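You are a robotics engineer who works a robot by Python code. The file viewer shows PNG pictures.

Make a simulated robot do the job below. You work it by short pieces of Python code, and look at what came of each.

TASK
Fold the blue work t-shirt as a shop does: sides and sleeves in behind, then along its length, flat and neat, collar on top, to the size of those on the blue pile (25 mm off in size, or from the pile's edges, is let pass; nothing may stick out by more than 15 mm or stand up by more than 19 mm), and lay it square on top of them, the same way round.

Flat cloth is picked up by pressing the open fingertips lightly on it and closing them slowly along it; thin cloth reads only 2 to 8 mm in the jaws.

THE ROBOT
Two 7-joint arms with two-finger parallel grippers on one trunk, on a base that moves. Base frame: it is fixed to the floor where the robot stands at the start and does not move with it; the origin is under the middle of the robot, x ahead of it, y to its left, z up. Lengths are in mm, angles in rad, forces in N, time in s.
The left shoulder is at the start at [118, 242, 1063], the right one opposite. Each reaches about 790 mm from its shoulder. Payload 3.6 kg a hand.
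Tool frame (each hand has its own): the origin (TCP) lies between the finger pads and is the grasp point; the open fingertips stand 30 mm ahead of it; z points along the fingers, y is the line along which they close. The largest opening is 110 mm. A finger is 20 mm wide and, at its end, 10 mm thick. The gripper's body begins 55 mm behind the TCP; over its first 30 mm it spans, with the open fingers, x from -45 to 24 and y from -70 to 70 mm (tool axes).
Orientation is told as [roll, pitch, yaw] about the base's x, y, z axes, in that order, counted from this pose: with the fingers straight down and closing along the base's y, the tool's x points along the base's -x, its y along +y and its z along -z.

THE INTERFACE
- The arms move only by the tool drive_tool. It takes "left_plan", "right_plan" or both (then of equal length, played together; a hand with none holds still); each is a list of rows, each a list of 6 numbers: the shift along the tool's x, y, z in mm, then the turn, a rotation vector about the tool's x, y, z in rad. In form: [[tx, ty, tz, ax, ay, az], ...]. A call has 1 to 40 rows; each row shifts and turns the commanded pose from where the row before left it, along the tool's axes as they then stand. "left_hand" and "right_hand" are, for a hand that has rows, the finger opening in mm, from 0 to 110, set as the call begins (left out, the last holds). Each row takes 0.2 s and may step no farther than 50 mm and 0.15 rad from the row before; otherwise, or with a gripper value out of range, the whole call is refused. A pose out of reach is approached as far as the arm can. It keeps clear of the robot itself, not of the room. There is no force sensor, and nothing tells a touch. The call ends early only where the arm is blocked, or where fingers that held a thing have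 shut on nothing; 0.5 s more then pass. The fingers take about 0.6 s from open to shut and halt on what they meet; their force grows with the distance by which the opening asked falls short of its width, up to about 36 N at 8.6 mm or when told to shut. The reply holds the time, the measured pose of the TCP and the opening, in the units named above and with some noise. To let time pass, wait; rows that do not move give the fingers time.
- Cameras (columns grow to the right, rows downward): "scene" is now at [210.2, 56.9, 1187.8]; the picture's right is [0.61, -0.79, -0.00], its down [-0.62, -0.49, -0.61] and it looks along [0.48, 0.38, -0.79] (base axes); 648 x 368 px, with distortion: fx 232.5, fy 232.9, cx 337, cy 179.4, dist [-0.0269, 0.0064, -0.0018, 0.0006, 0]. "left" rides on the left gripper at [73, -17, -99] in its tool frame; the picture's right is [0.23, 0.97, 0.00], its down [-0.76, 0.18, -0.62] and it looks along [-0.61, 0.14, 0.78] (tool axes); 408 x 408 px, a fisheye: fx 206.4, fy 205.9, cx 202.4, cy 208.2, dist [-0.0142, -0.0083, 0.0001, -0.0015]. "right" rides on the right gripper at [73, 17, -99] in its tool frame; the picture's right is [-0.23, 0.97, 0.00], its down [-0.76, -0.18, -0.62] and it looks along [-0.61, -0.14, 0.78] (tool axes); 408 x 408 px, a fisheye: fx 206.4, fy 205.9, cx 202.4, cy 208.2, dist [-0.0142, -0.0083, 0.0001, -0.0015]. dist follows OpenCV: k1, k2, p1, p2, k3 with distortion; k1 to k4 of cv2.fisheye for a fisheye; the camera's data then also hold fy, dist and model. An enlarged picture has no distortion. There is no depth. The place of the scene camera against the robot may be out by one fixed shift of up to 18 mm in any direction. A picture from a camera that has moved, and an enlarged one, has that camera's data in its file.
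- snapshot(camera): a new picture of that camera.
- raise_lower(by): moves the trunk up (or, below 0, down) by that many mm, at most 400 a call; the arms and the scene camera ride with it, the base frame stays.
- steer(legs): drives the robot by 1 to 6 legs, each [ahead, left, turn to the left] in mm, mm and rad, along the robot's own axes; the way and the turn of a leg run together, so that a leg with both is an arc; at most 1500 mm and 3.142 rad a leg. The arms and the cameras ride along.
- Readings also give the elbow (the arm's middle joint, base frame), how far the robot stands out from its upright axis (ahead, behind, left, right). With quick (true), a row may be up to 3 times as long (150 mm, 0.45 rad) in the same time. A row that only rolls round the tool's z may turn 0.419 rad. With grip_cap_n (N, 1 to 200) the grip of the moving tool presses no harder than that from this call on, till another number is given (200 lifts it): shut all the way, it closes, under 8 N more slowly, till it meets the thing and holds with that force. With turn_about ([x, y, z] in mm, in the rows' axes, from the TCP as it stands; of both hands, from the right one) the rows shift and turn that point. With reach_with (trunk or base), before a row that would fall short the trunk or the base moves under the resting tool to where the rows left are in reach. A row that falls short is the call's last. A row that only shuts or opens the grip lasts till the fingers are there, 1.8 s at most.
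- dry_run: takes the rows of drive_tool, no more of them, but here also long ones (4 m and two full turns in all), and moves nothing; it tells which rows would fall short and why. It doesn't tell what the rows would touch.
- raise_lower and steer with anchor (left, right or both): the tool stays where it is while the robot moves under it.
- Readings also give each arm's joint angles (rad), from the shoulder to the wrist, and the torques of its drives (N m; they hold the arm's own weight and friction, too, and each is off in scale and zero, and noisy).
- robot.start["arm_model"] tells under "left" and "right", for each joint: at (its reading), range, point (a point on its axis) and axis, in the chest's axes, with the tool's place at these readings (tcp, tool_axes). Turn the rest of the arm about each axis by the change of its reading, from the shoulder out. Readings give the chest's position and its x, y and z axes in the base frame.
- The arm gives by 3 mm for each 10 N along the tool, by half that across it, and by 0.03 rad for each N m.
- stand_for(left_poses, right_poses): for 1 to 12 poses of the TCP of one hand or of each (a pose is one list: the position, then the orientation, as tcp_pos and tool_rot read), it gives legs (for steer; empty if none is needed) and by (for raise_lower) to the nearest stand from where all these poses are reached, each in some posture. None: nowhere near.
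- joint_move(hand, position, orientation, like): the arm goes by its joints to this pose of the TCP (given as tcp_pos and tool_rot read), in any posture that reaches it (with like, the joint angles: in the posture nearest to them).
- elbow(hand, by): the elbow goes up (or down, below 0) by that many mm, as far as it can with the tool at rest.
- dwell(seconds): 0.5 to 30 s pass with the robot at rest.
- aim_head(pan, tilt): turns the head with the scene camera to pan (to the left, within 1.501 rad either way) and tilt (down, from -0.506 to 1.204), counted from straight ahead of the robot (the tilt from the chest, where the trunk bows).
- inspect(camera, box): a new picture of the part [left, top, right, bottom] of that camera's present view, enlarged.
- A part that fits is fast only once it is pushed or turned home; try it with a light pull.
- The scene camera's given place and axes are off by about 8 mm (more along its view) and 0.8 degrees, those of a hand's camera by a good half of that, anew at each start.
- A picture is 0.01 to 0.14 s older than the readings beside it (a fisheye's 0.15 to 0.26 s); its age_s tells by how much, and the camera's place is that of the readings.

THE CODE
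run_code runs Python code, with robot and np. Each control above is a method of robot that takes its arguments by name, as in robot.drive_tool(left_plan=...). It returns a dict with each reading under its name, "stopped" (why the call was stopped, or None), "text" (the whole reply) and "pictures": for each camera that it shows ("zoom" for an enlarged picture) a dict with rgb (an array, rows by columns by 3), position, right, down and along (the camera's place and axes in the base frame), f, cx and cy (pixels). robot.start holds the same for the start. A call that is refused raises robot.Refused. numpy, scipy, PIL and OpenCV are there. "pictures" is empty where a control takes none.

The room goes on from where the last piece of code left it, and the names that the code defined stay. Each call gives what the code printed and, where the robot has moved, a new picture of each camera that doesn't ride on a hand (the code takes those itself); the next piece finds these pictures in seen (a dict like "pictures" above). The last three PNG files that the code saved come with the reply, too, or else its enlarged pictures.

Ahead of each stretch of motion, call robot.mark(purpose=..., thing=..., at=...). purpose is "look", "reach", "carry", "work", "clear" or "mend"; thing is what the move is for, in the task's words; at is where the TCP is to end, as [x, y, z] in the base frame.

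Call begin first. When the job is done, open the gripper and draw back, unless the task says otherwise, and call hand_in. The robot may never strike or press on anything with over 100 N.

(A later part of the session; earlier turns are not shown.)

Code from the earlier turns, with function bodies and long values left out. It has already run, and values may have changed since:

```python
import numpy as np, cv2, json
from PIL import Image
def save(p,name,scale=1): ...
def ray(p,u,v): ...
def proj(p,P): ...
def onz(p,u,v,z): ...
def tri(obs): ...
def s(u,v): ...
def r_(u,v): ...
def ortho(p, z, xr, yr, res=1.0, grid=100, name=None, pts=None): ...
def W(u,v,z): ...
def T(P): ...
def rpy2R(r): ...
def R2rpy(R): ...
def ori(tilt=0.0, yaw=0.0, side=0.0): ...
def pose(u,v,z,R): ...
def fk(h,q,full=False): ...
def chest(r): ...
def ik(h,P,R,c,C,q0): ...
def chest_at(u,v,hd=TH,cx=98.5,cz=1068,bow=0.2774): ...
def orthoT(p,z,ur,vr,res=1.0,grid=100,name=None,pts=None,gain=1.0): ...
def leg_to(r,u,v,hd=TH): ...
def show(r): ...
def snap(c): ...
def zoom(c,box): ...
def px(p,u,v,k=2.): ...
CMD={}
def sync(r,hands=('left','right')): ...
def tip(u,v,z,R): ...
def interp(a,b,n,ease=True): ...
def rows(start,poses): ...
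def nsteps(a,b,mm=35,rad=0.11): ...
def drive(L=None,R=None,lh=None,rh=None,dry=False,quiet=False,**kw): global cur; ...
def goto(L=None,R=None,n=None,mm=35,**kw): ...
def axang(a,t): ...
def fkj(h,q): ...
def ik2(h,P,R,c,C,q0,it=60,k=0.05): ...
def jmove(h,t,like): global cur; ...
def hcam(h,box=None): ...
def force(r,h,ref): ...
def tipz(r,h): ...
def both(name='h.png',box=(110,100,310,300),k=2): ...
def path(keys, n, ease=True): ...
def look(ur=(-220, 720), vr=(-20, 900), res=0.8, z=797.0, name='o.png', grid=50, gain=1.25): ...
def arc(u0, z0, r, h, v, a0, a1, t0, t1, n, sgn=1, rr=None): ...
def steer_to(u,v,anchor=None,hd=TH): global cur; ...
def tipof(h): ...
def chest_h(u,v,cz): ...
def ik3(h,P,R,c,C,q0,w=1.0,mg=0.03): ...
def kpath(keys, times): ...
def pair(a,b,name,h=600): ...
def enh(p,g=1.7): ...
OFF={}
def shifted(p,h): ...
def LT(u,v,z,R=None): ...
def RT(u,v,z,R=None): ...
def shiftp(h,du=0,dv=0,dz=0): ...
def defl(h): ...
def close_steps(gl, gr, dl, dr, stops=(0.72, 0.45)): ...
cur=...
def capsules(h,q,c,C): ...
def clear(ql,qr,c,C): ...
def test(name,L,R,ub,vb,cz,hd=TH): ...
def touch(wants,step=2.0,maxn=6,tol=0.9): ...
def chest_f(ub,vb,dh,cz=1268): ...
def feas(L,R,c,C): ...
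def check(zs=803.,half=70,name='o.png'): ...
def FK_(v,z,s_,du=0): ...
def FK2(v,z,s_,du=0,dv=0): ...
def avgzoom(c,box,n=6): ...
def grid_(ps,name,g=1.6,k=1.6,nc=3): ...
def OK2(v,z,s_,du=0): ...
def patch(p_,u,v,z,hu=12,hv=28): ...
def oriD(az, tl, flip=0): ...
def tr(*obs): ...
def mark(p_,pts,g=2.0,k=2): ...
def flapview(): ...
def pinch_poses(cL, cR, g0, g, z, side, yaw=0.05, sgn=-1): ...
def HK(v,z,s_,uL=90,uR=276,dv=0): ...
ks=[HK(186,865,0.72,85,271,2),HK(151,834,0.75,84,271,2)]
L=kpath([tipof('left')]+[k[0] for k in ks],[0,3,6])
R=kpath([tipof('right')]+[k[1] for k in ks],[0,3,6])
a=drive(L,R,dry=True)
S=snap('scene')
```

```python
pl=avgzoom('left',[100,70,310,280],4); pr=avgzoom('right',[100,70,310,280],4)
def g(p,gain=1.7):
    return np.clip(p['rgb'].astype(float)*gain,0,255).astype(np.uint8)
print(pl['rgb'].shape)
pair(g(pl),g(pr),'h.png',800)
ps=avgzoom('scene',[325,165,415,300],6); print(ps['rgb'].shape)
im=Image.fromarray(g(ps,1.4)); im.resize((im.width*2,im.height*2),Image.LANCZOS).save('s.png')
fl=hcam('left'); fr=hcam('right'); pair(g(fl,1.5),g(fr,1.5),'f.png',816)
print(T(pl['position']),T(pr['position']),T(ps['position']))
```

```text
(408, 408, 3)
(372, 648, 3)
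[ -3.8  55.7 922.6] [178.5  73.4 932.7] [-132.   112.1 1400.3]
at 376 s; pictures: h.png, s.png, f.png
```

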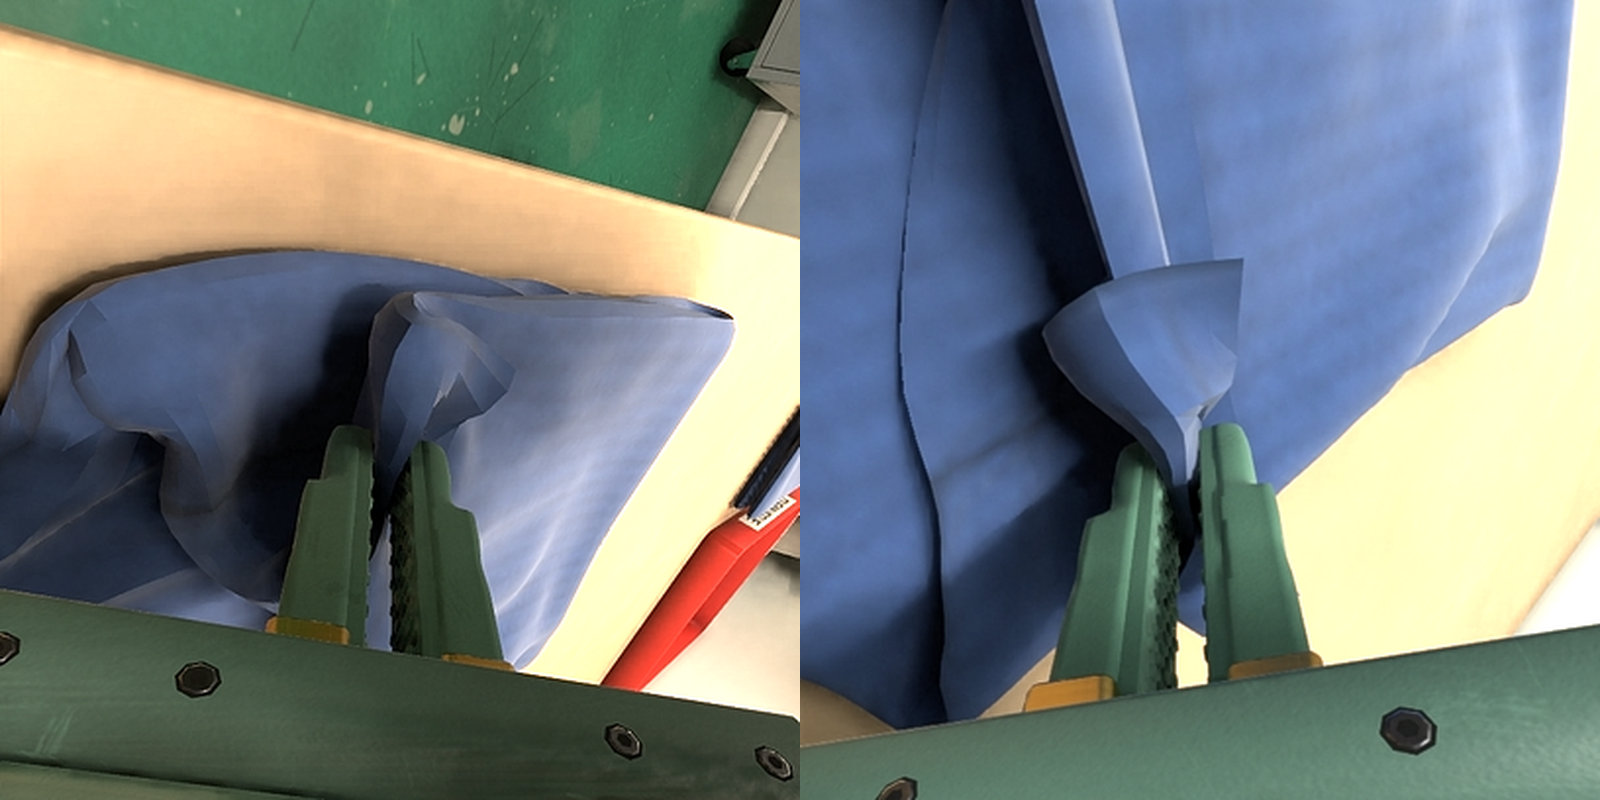

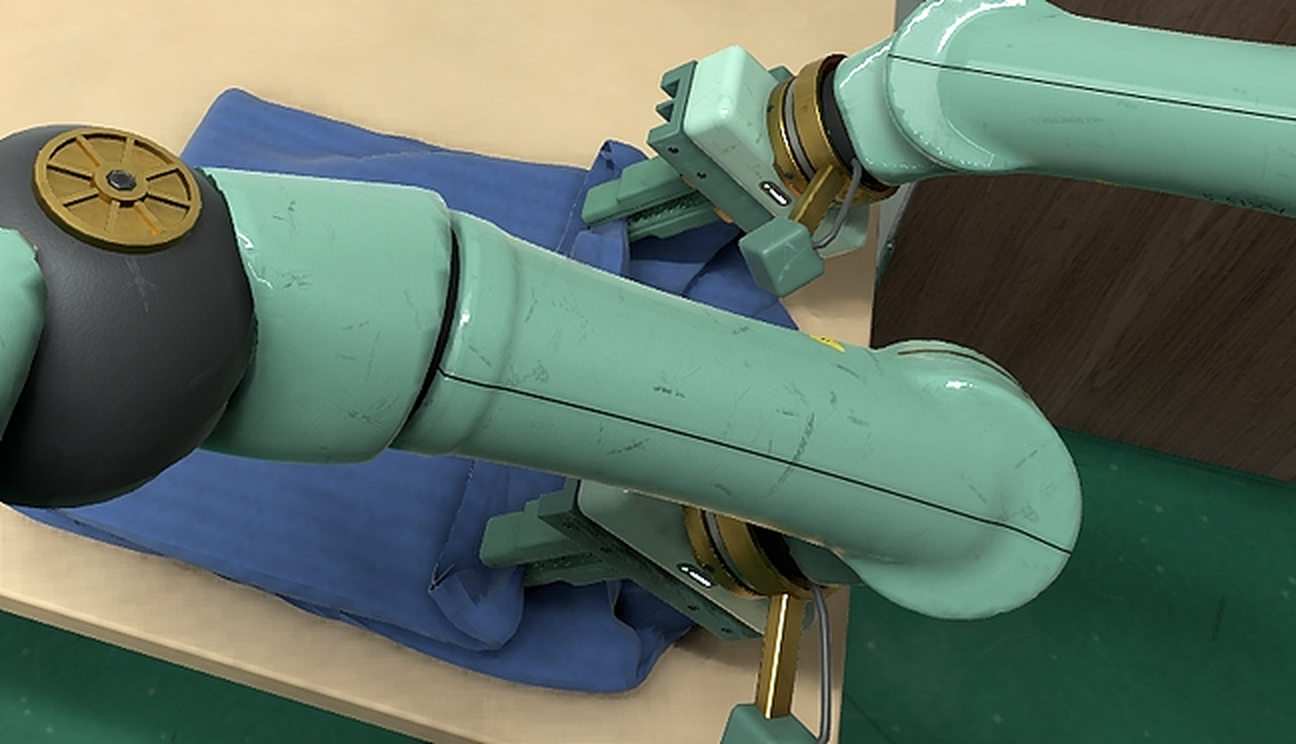

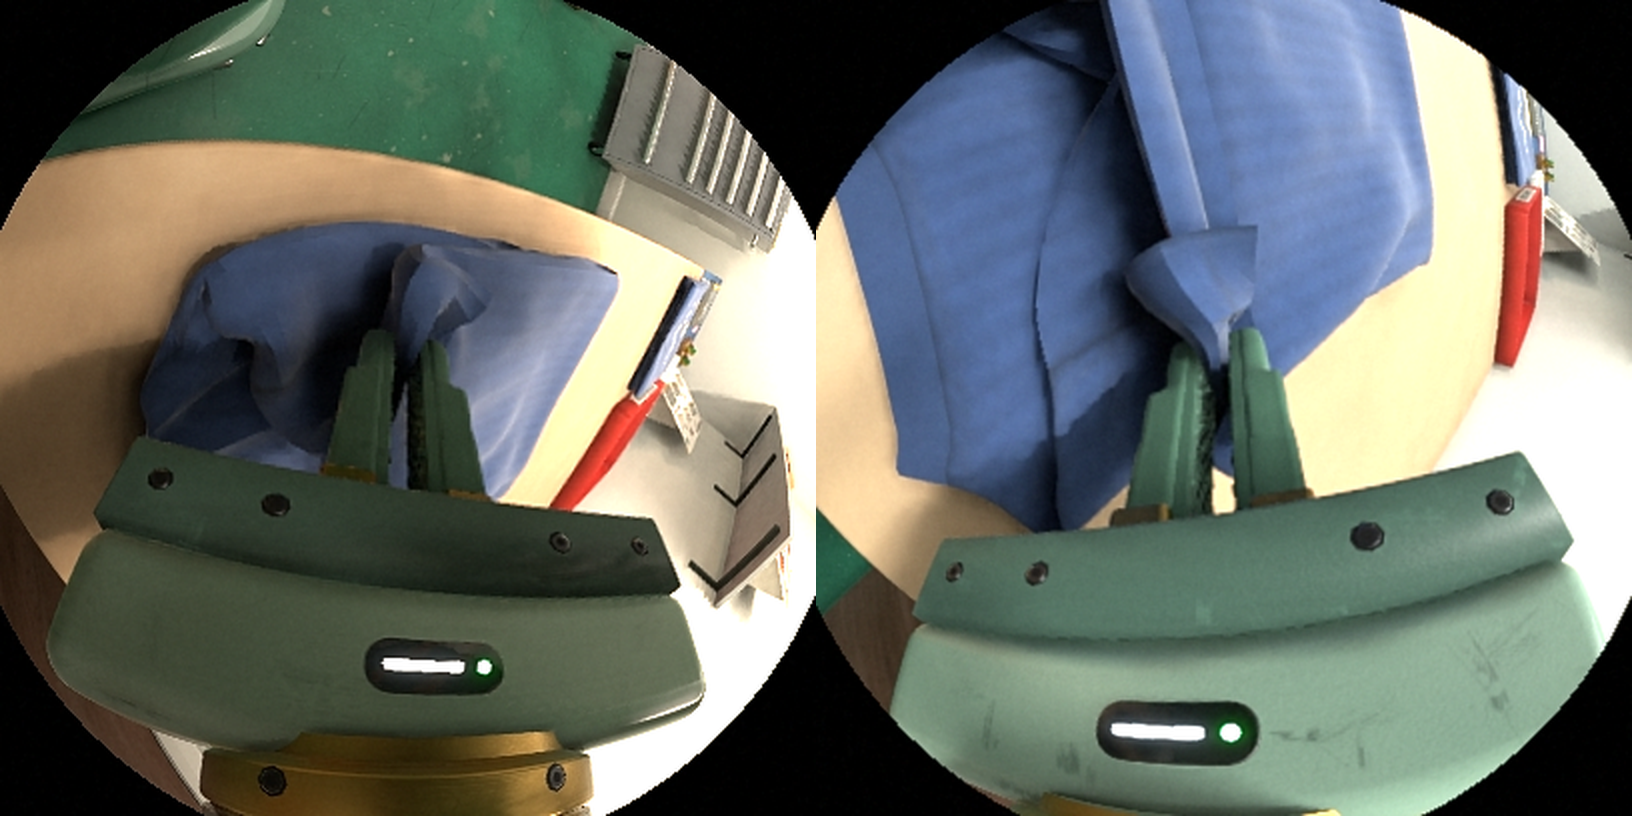

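```python
def K2(vl,zl,vr,zr,s,uL=84.4,uR=270.8): return LT(uL,vl,zl,ori(0,0,s)),RT(uR,vr,zr,ori(0,0,s))
k0=(tipof('left'),tipof('right'))
k1=K2(144,831,140,829,0.68)
A_L=kpath([k0[0],k1[0]],[0,2]); A_R=kpath([k0[1],k1[1]],[0,2])
ks=[k1,K2(142,830,138,827,0.6),K2(122,828,118,824,0.38),K2(95,828,91,823,0.3),K2(66,831,62,826,0.25),K2(58,885,55,885,0.05)]
ts=[0,2,5,8,11,15]
B_L=kpath([k[0] for k in ks],ts); B_R=kpath([k[1] for k in ks],ts)
drive(A_L+B_L,A_R+B_R,dry=True)
for nm,(a,b) in dict(L=(CMD['left'],A_L+B_L),R=(CMD['right'],A_R+B_R)).items():
    r_=np.array(rows(a,b)); print(nm,np.linalg.norm(r_[:,:3],axis=1).max(),np.linalg.norm(r_[:,3:],axis=1).max())
```

```text
every row is in reach
L 19.845956965782673 0.0733333333333335
R 21.73242722569492 0.0733333333333335
at 376 s; pictures: scene
```

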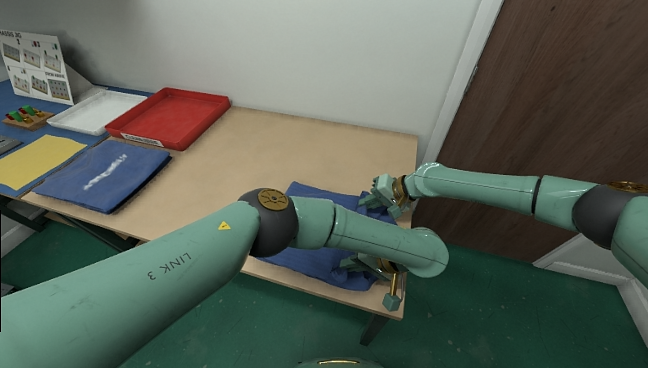

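```python
robot.mark(purpose='work',thing='hem of the blue work t-shirt',at=[float(x) for x in A_L[-1][0]])
drive(A_L,A_R,quiet=True)
robot.mark(purpose='clear',thing='hem of the blue work t-shirt',at=[float(x) for x in B_L[7][0]])
drive(B_L[:8],B_R[:8],lh=19,rh=19)
pl=avgzoom('left',[100,70,310,280],3); pr=avgzoom('right',[100,70,310,280],3)
pair(g(pl),g(pr),'h.png',800)
Z=look(ur=(-20,380),vr=(-40,480),res=0.5,z=812.,name='o.png',grid=50)
```

```text
t 380.1 stop None base [-273.2   72.8] 0.277 chest [-243.5   80.  1269.3] bow 0.084
  left tcp [ 72.5  91.1 859.1] tip [ 72.5  99.9 830.4] rot [0.3   0.    0.001] gap 18.7 q [ 1.16 -0.22 -1.81  1.3   1.72 -2.    2.01] tq [8.76, -6.29, 7.43, 2.12, -0.02, -0.21, -0.03]
  right tcp [249.2  78.6 849.4] tip [249.3  87.6 820.8] rot [ 0.304 -0.002 -0.003] gap 19.0 q [ 1.47  0.49 -2.09  1.38  1.86 -0.77  1.34] tq [17.92, 0.33, 4.84, 0.06, 0.03, 0.23, 0.1]
at 383 s; pictures: scene, h.png, o.png
```

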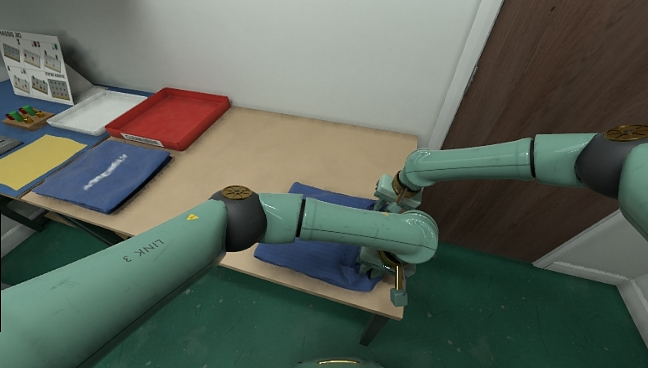

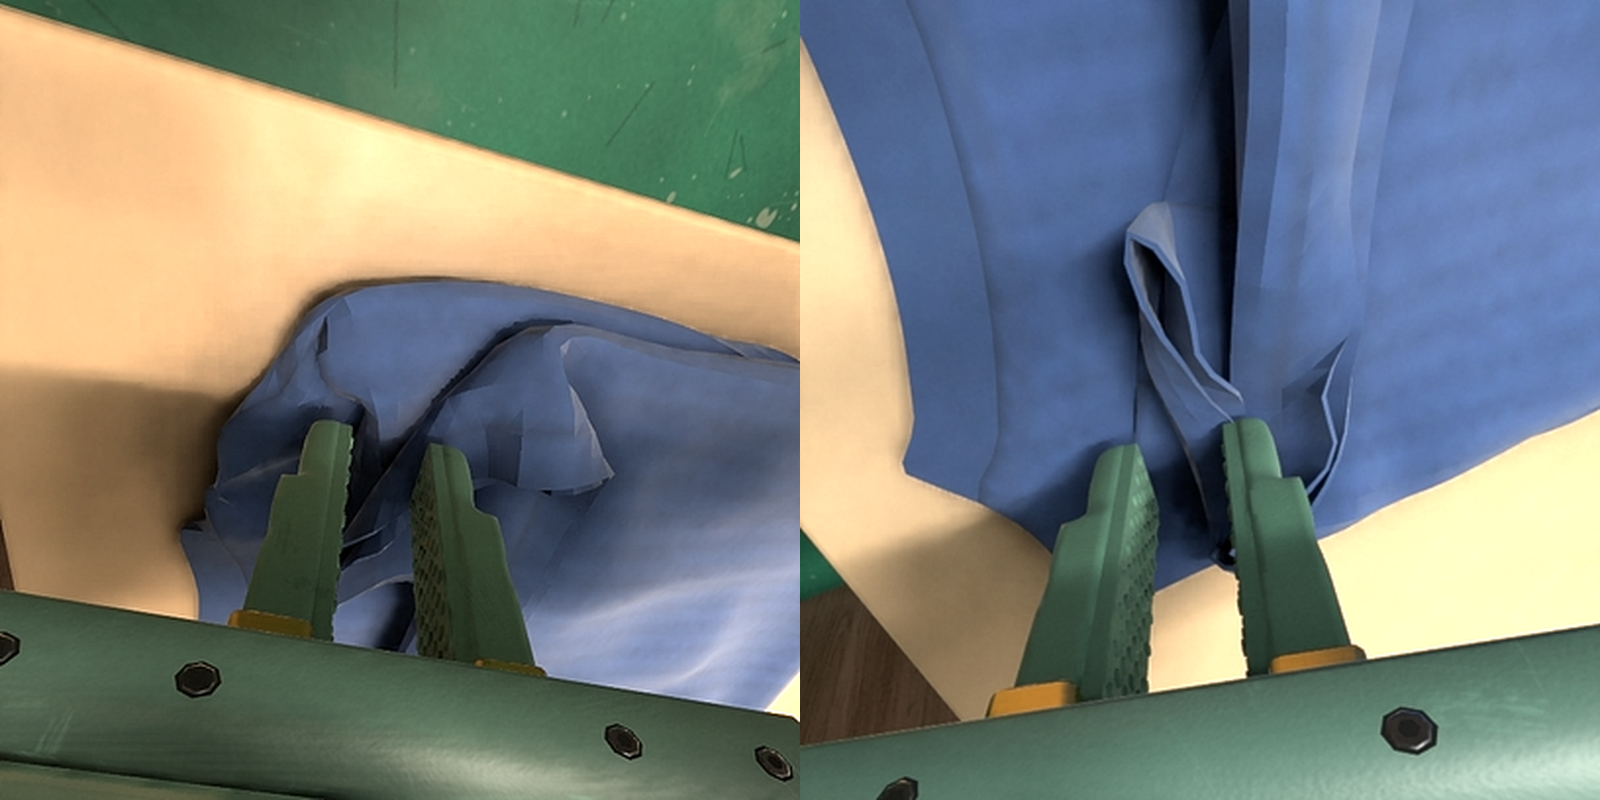

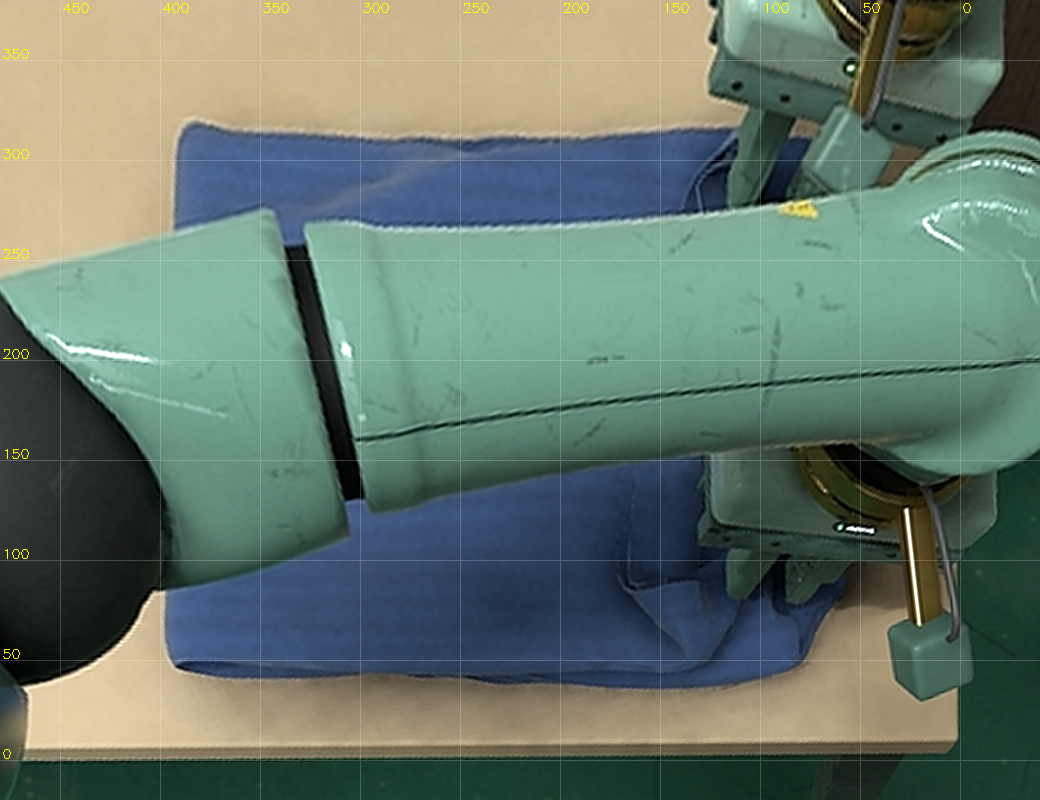

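```python
k0=(tipof('left'),tipof('right'))
ks=[k0,K2(84,842,70,820,0.25),K2(92,868,52,826,0.2),K2(120,884,70,862,0.15),K2(165,880,150,880,0.15)]
ts=[0,2,4,7,12]
L=kpath([k[0] for k in ks],ts); R=kpath([k[1] for k in ks],ts)
drive(L,R,dry=True)
robot.mark(purpose='reach',thing='folded-back hem of the blue work t-shirt',at=[float(x) for x in L[-1][0]])
drive(L,R)
pl=avgzoom('left',[80,40,330,290],3); pr=avgzoom('right',[80,40,330,290],3)
pair(g(pl),g(pr),'h.png',800)
Z=look(ur=(-20,380),vr=(-40,480),res=0.5,z=812.,name='o.png',grid=50)
```

```text
every row is in reach
t 385.8 stop None base [-273.2   72.8] 0.277 chest [-243.5   79.6 1269.1] bow 0.084
  left tcp [ 72.7 164.7 912.2] tip [ 72.7 169.2 882.5] rot [ 0.152 -0.002 -0.002] gap 18.7 q [ 1.27  0.13 -1.7   1.7   1.76 -1.95  1.99] tq [9.82, -3.19, 8.22, 1.53, 0.04, -0.18, 0.01]
  right tcp [249.  141.9 907.6] tip [248.9 146.4 877.9] rot [0.148 0.002 0.001] gap 19.0 q [ 1.61  0.27 -2.1   1.3   2.02 -1.04  1.54] tq [20.06, 0.65, 5.0, -0.28, -0.15, 0.22, 0.11]
at 386 s; pictures: scene, h.png, o.png
```

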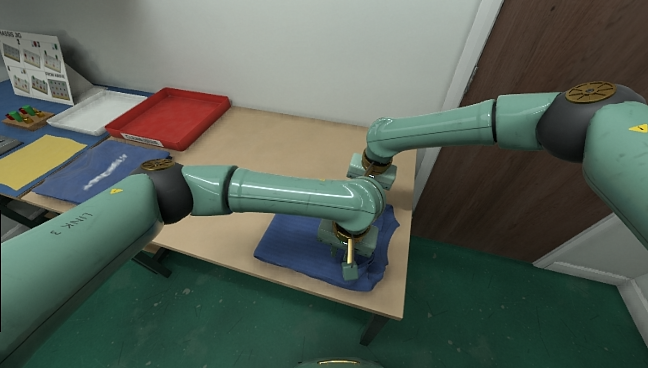

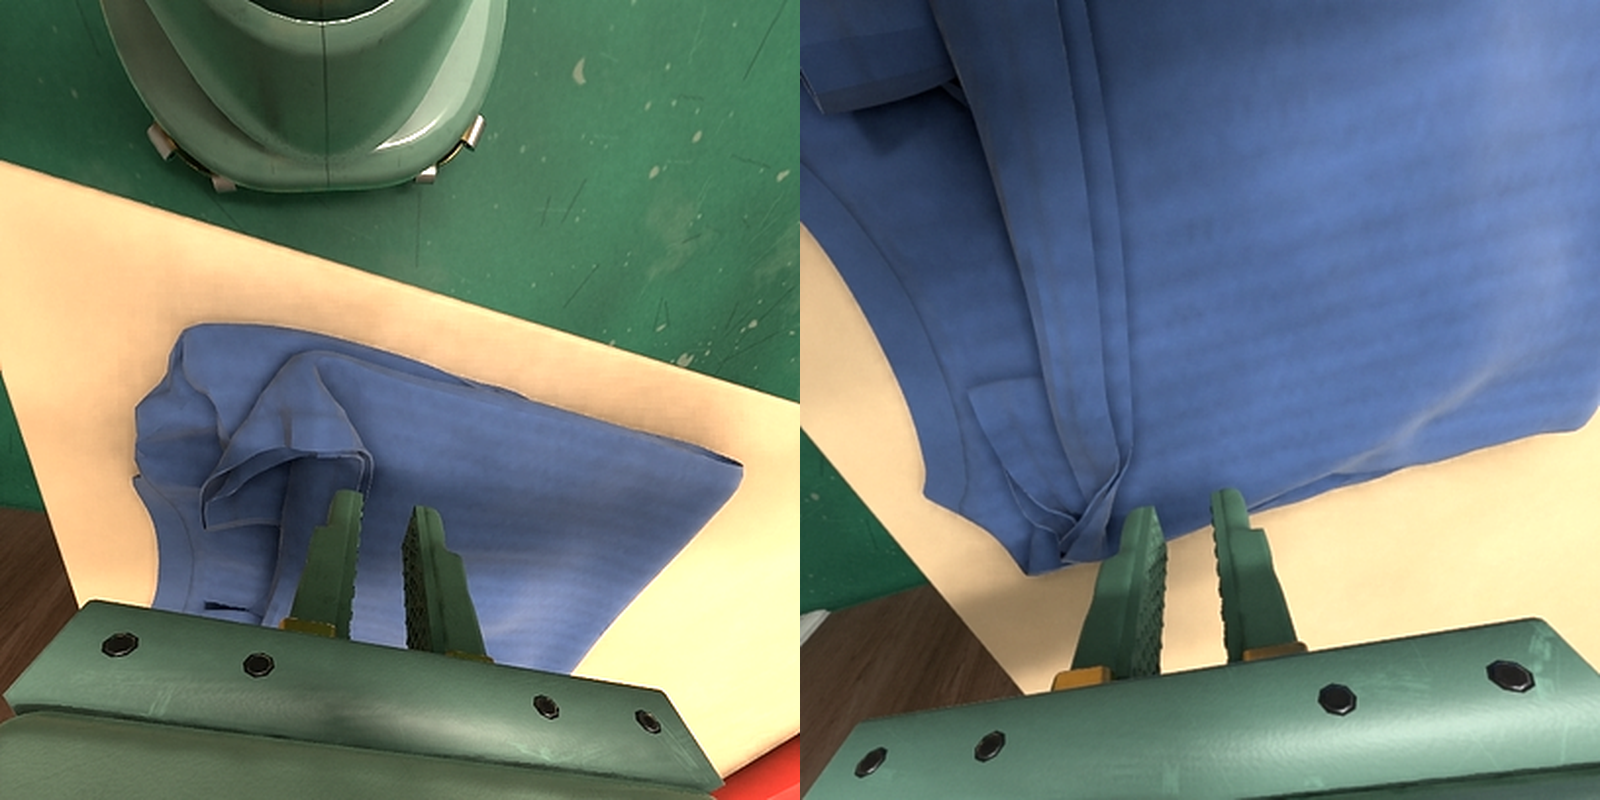

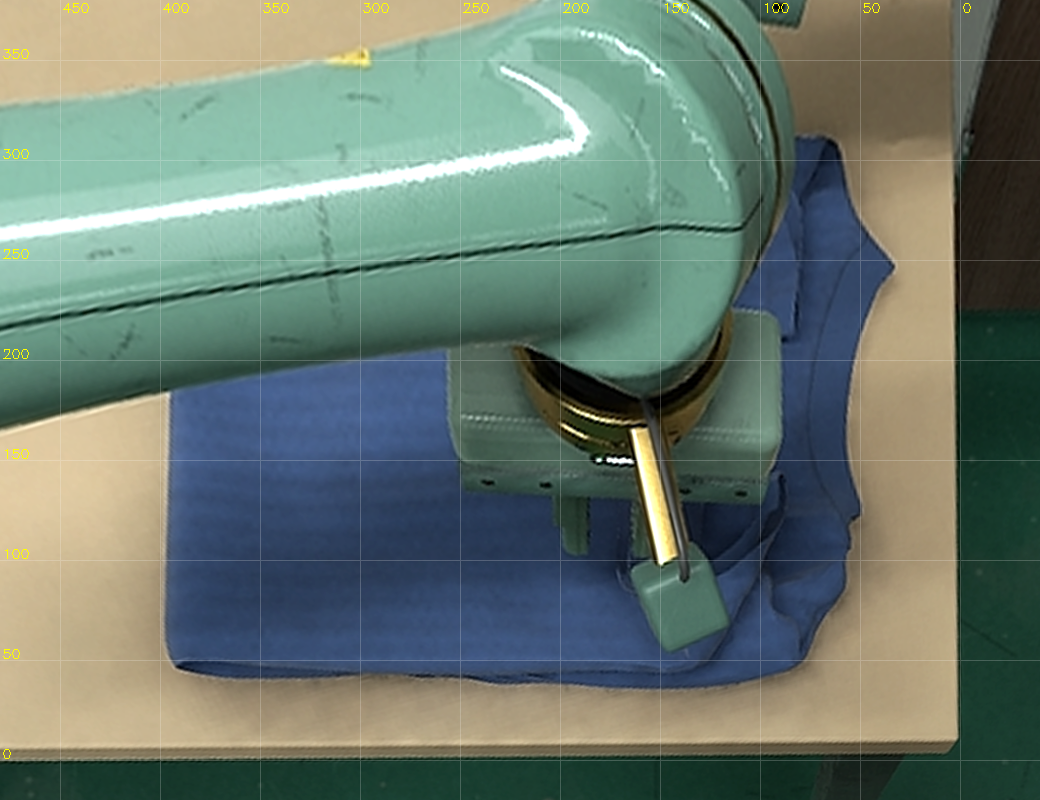

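```python
pl=avgzoom('left',[80,60,300,280],5); pr=avgzoom('right',[60,20,330,290],5)
a=orthoT(shifted(pl,'left'),816.,(20,200),(20,240),0.25,grid=20,gain=1.9)
b=orthoT(shifted(pr,'right'),814.,(140,320),(20,240),0.25,grid=20,gain=1.9)
pair(a,b,'o.png',720)
ps=avgzoom('scene',[335,200,405,300],6)
im=Image.fromarray(g(ps,1.5)); im.resize((im.width*2,im.height*2),Image.LANCZOS).save('s.png')
```

```text
at 386 s; pictures: o.png, s.png
```

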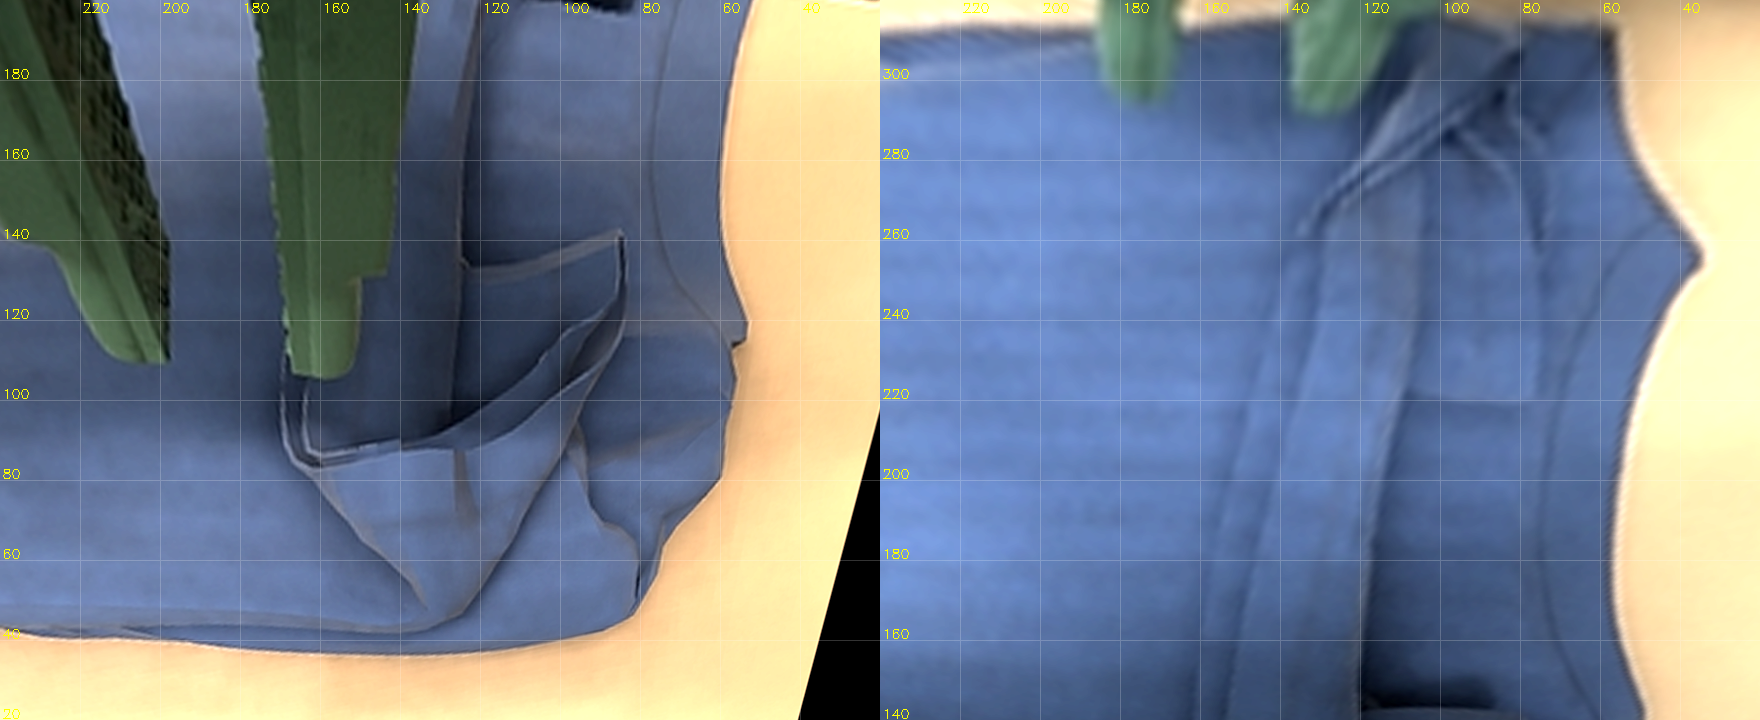

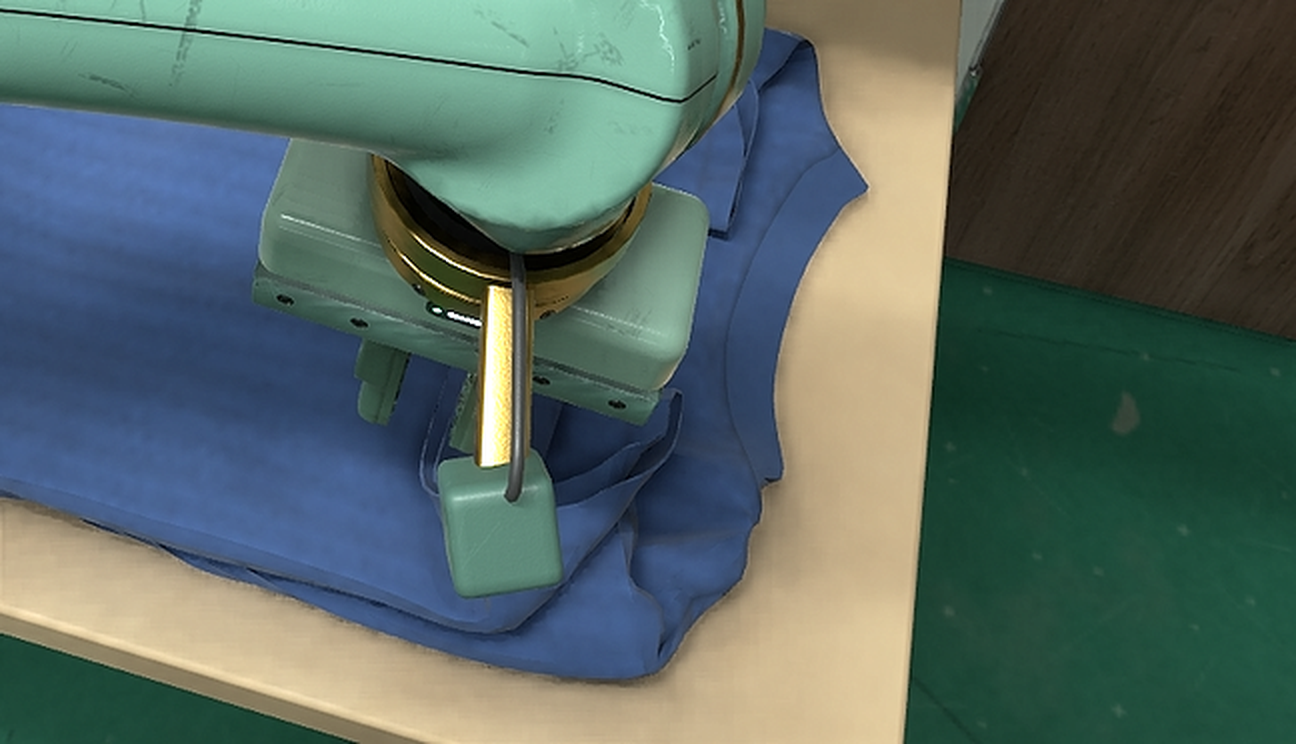

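```python
def pinpose(h,pin,az,g_,dl,zp):
    a=np.array([np.cos(az),np.sin(az)]); s=np.arcsin(dl/(g_+10)); c=np.array(pin)-a*(g_/2+10)*np.cos(s)
    return (LT if h=='left' else RT)(c[0],c[1],zp+(g_/2+10)*np.sin(s),oriD(az,-s))
pinL=(101,206); azL=1.233; pinR=(243,177); azR=1.98
kl=pinpose('left',pinL,azL,13,3,813); kr=pinpose('right',pinR,azR,13,3,812)
up=lambda k,d:(k[0],k[1],k[2]+d,k[3])
L=kpath([tipof('left'),up(kl,25),kl],[0,5,8]); R=kpath([tipof('right'),up(kr,25),kr],[0,5,8])
eL=tip(*pinpose('left',pinL,azL,110,1.5,810)); eR=tip(*pinpose('right',pinR,azR,96,1.5,809))
drive(L+interp(L[-1],eL,4),R+interp(R[-1],eR,4),dry=True)
for nm,(a,b) in dict(L=(CMD['left'],L),R=(CMD['right'],R)).items():
    r_=np.array(rows(a,b)); print(nm,np.linalg.norm(r_[:,:3],axis=1).max(),np.linalg.norm(r_[:,3:],axis=1).max())
```

```text
every row is in reach
L 12.76899962970085 0.08768283654675472
R 11.676764467610248 0.09903447189739795
at 386 s; pictures: scene
```

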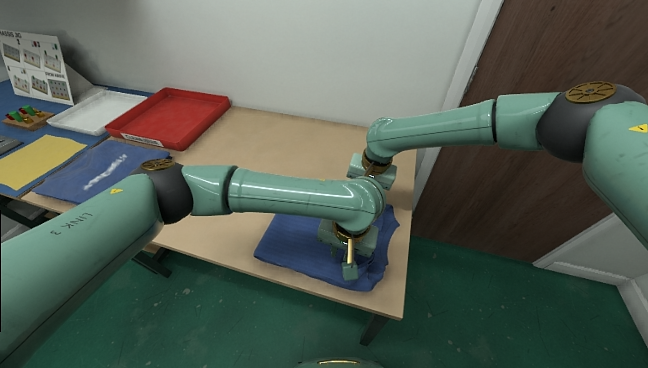

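```python
robot.mark(purpose='reach',thing='folded-back hem of the blue work t-shirt',at=[float(x) for x in L[-1][0]])
drive(L,R,lh=13,rh=13)
print(defl('left'),defl('right'))
touch({'left':1.5,'right':1.5},step=2.0)
pl=avgzoom('left',[100,70,310,280],3); pr=avgzoom('right',[100,70,310,280],3)
pair(g(pl),g(pr),'h.png',800)
```

```text
t 387.7 stop None base [-273.2   72.8] 0.277 chest [-243.4   80.2 1269.1] bow 0.084
  left tcp [ 85.5 199.5 847.5] tip [ 84.1 195.8 817.8] rot [-0.133  0.002 -0.336] gap 12.6 q [ 1.03  0.32 -1.53  1.6   1.56 -1.62  1.16] tq [9.1, -2.0, 7.42, 3.23, 0.02, 0.09, -0.01]
  right tcp [226.1 161.9 841.9] tip [227.6 158.4 812.1] rot [-0.127  0.     0.413] gap 13.1 q [ 1.46  0.   -2.16  1.02  1.98 -1.26  1.3 ] tq [18.96, -0.13, 3.64, -0.7, -0.31, 0.05, 0.07]
0.10411934523983746 0.00411934523981472
{'left': (809.0, 1.8), 'right': (809.4, 1.3)} 4
at 392 s; pictures: scene, h.png
```

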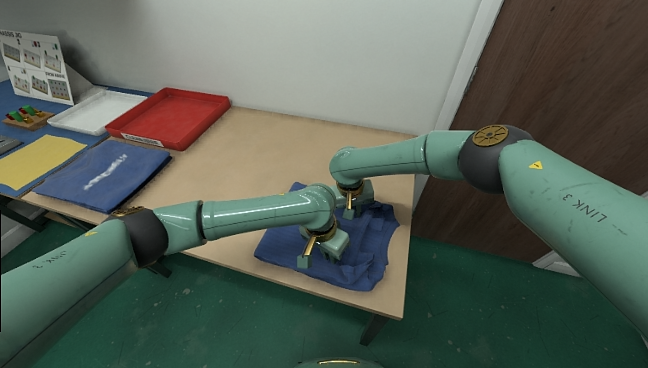

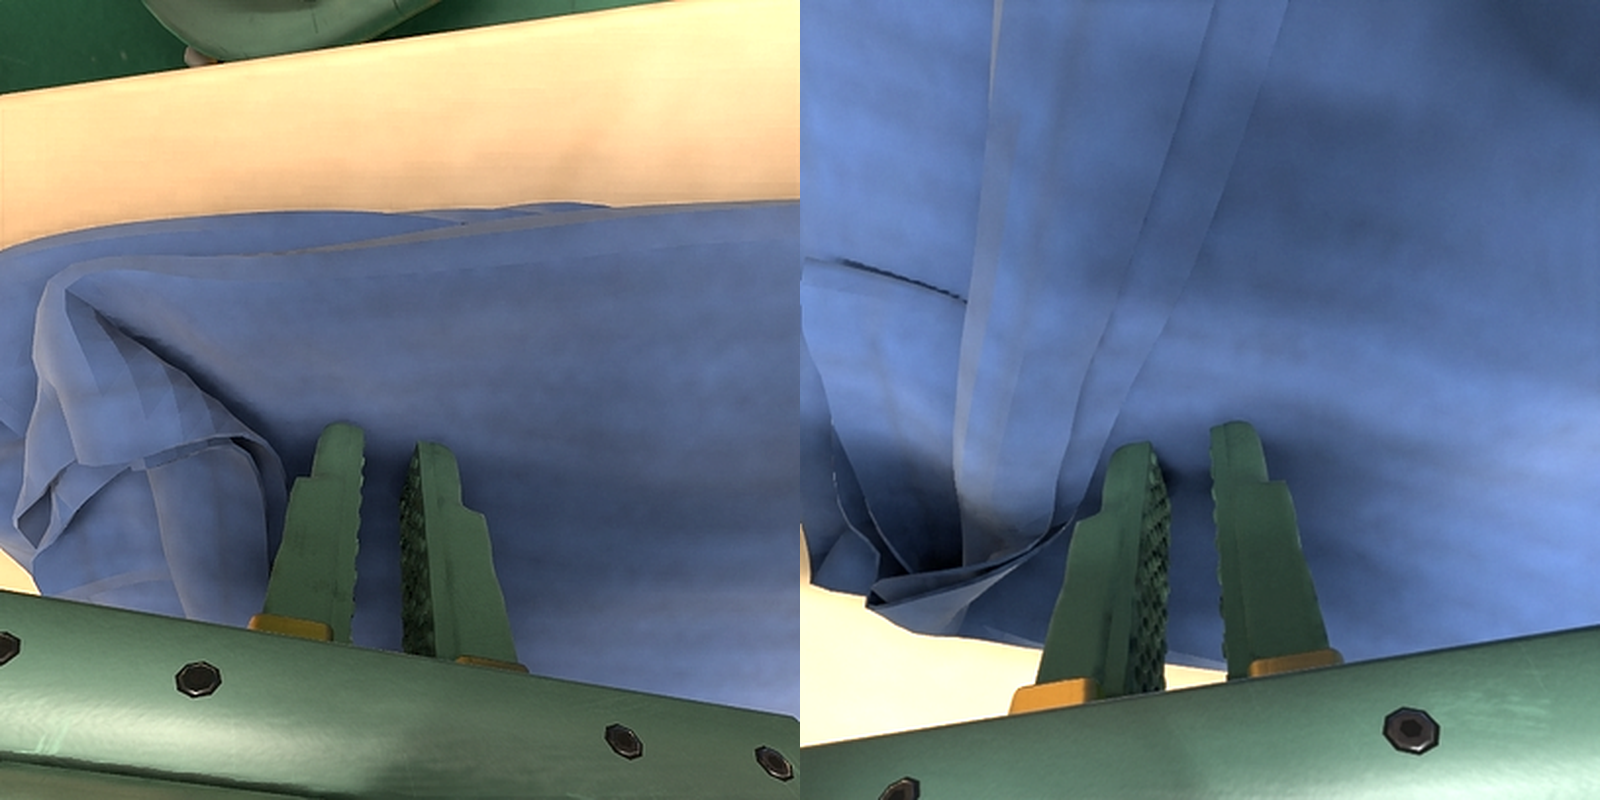

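```python
def zpin(h,g_,dl): return tipof(h)[2]-OFF[h][2]-(g_/2+10)*dl/(g_+10)
zL=zpin('left',13,3); zR=zpin('right',13,3); print(zL,zR)
robot.mark(purpose='work',thing='hem of the blue work t-shirt',at=[float(x) for x in eL[0]])
def pstep(gl,gr,dl=3,dr=3):
    drive([tip(*pinpose('left',pinL,azL,gl,dl,zL))],[tip(*pinpose('right',pinR,azR,gr,dr,zR))],lh=gl,rh=gr,quiet=True)
    print(cur['left_finger_gap'],cur['right_finger_gap'],round(defl('left'),1),round(defl('right'),1))
for gl,gr in((28,27),(44,41),(60,55)): pstep(gl,gr)
pl=avgzoom('left',[80,70,310,300],3); pr=avgzoom('right',[80,70,310,300],3)
pair(g(pl),g(pr),'h.png',800)
ps=avgzoom('scene',[300,190,410,300],4)
im=Image.fromarray(g(ps,1.5)); im.resize((im.width*2,im.height*2),Image.LANCZOS).save('s.png')
```

```text
805.0478260869565 806.0478260869565
27.5 27.0 1.9 0.8
43.5 41.0 1.8 1.3
59.5 54.9 1.9 0.9
at 395 s; pictures: scene, h.png, s.png
```

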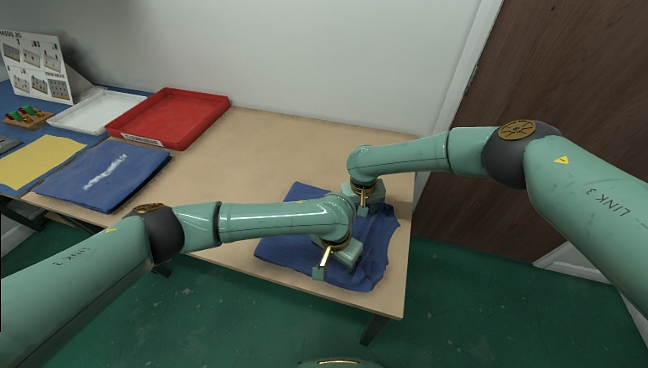

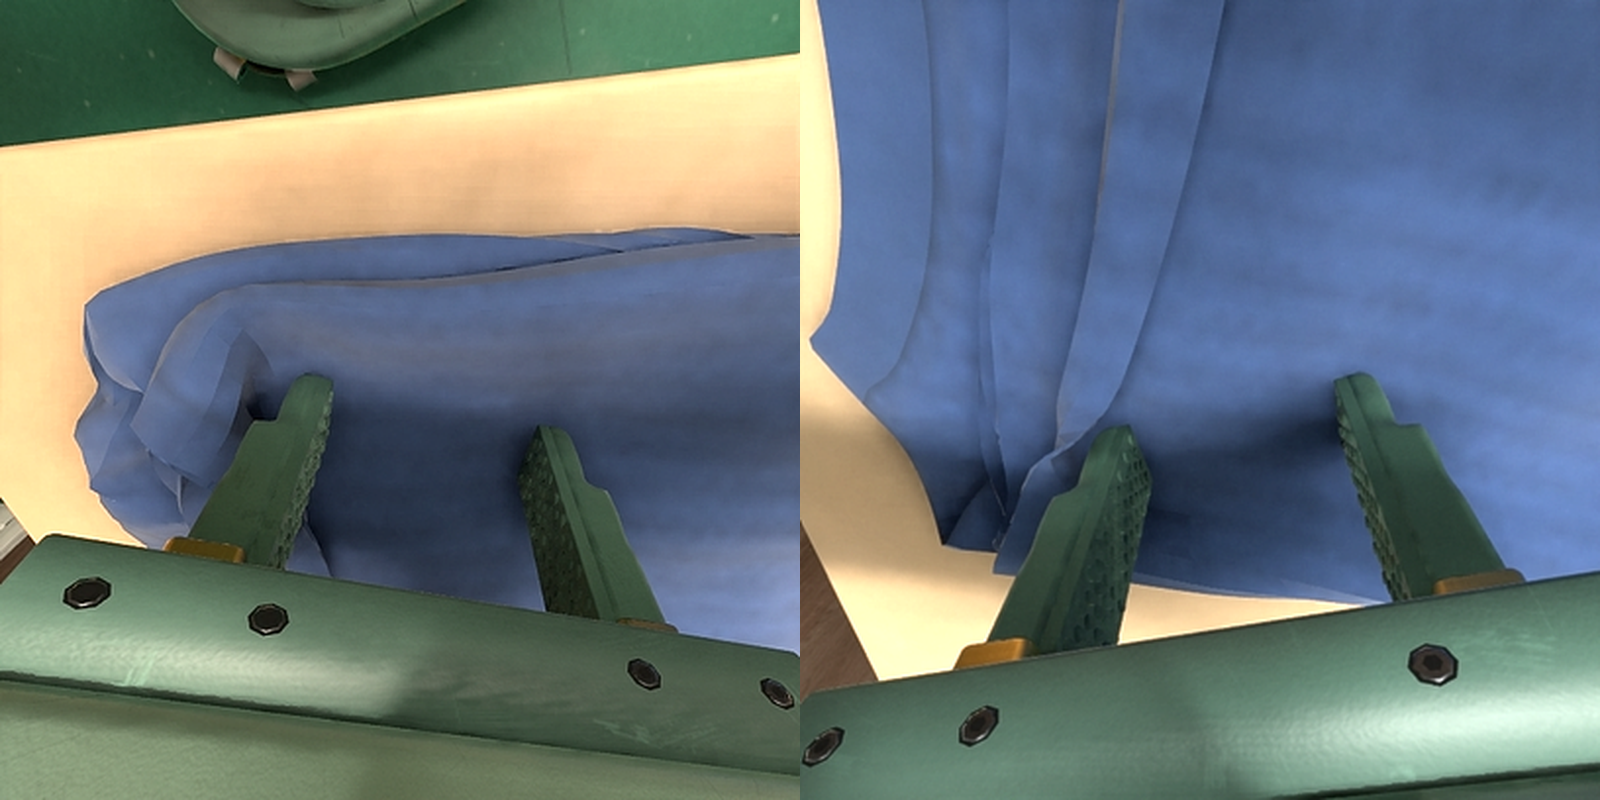

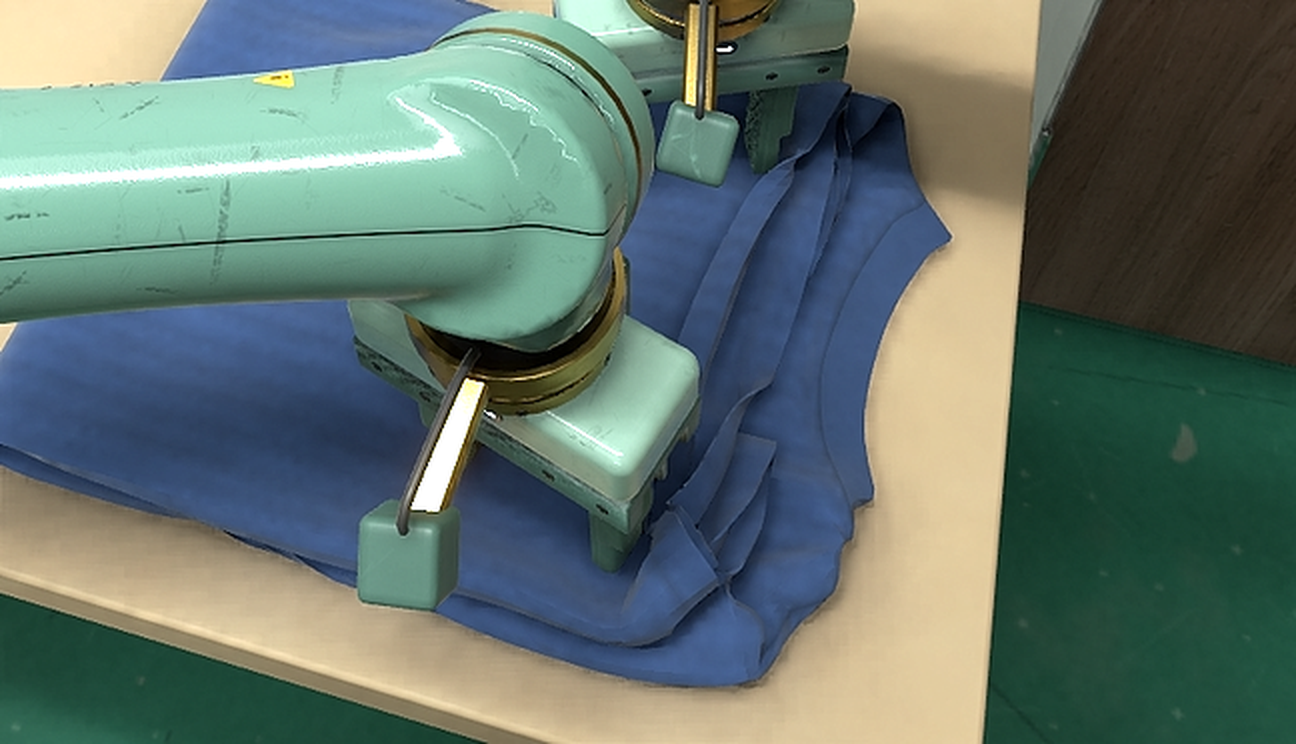

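```python
for gl,gr in((76,69),(92,83)): pstep(gl,gr)
pl=avgzoom('left',[50,60,300,310],3); pr=avgzoom('right',[60,60,310,310],3)
pair(g(pl),g(pr),'h.png',800)
ps=avgzoom('scene',[300,190,410,300],4)
im=Image.fromarray(g(ps,1.5)); im.resize((im.width*2,im.height*2),Image.LANCZOS).save('s.png')
```

```text
75.5 69.0 2.2 0.6
91.7 82.9 2.0 0.7
at 403 s; pictures: scene, h.png, s.png
```

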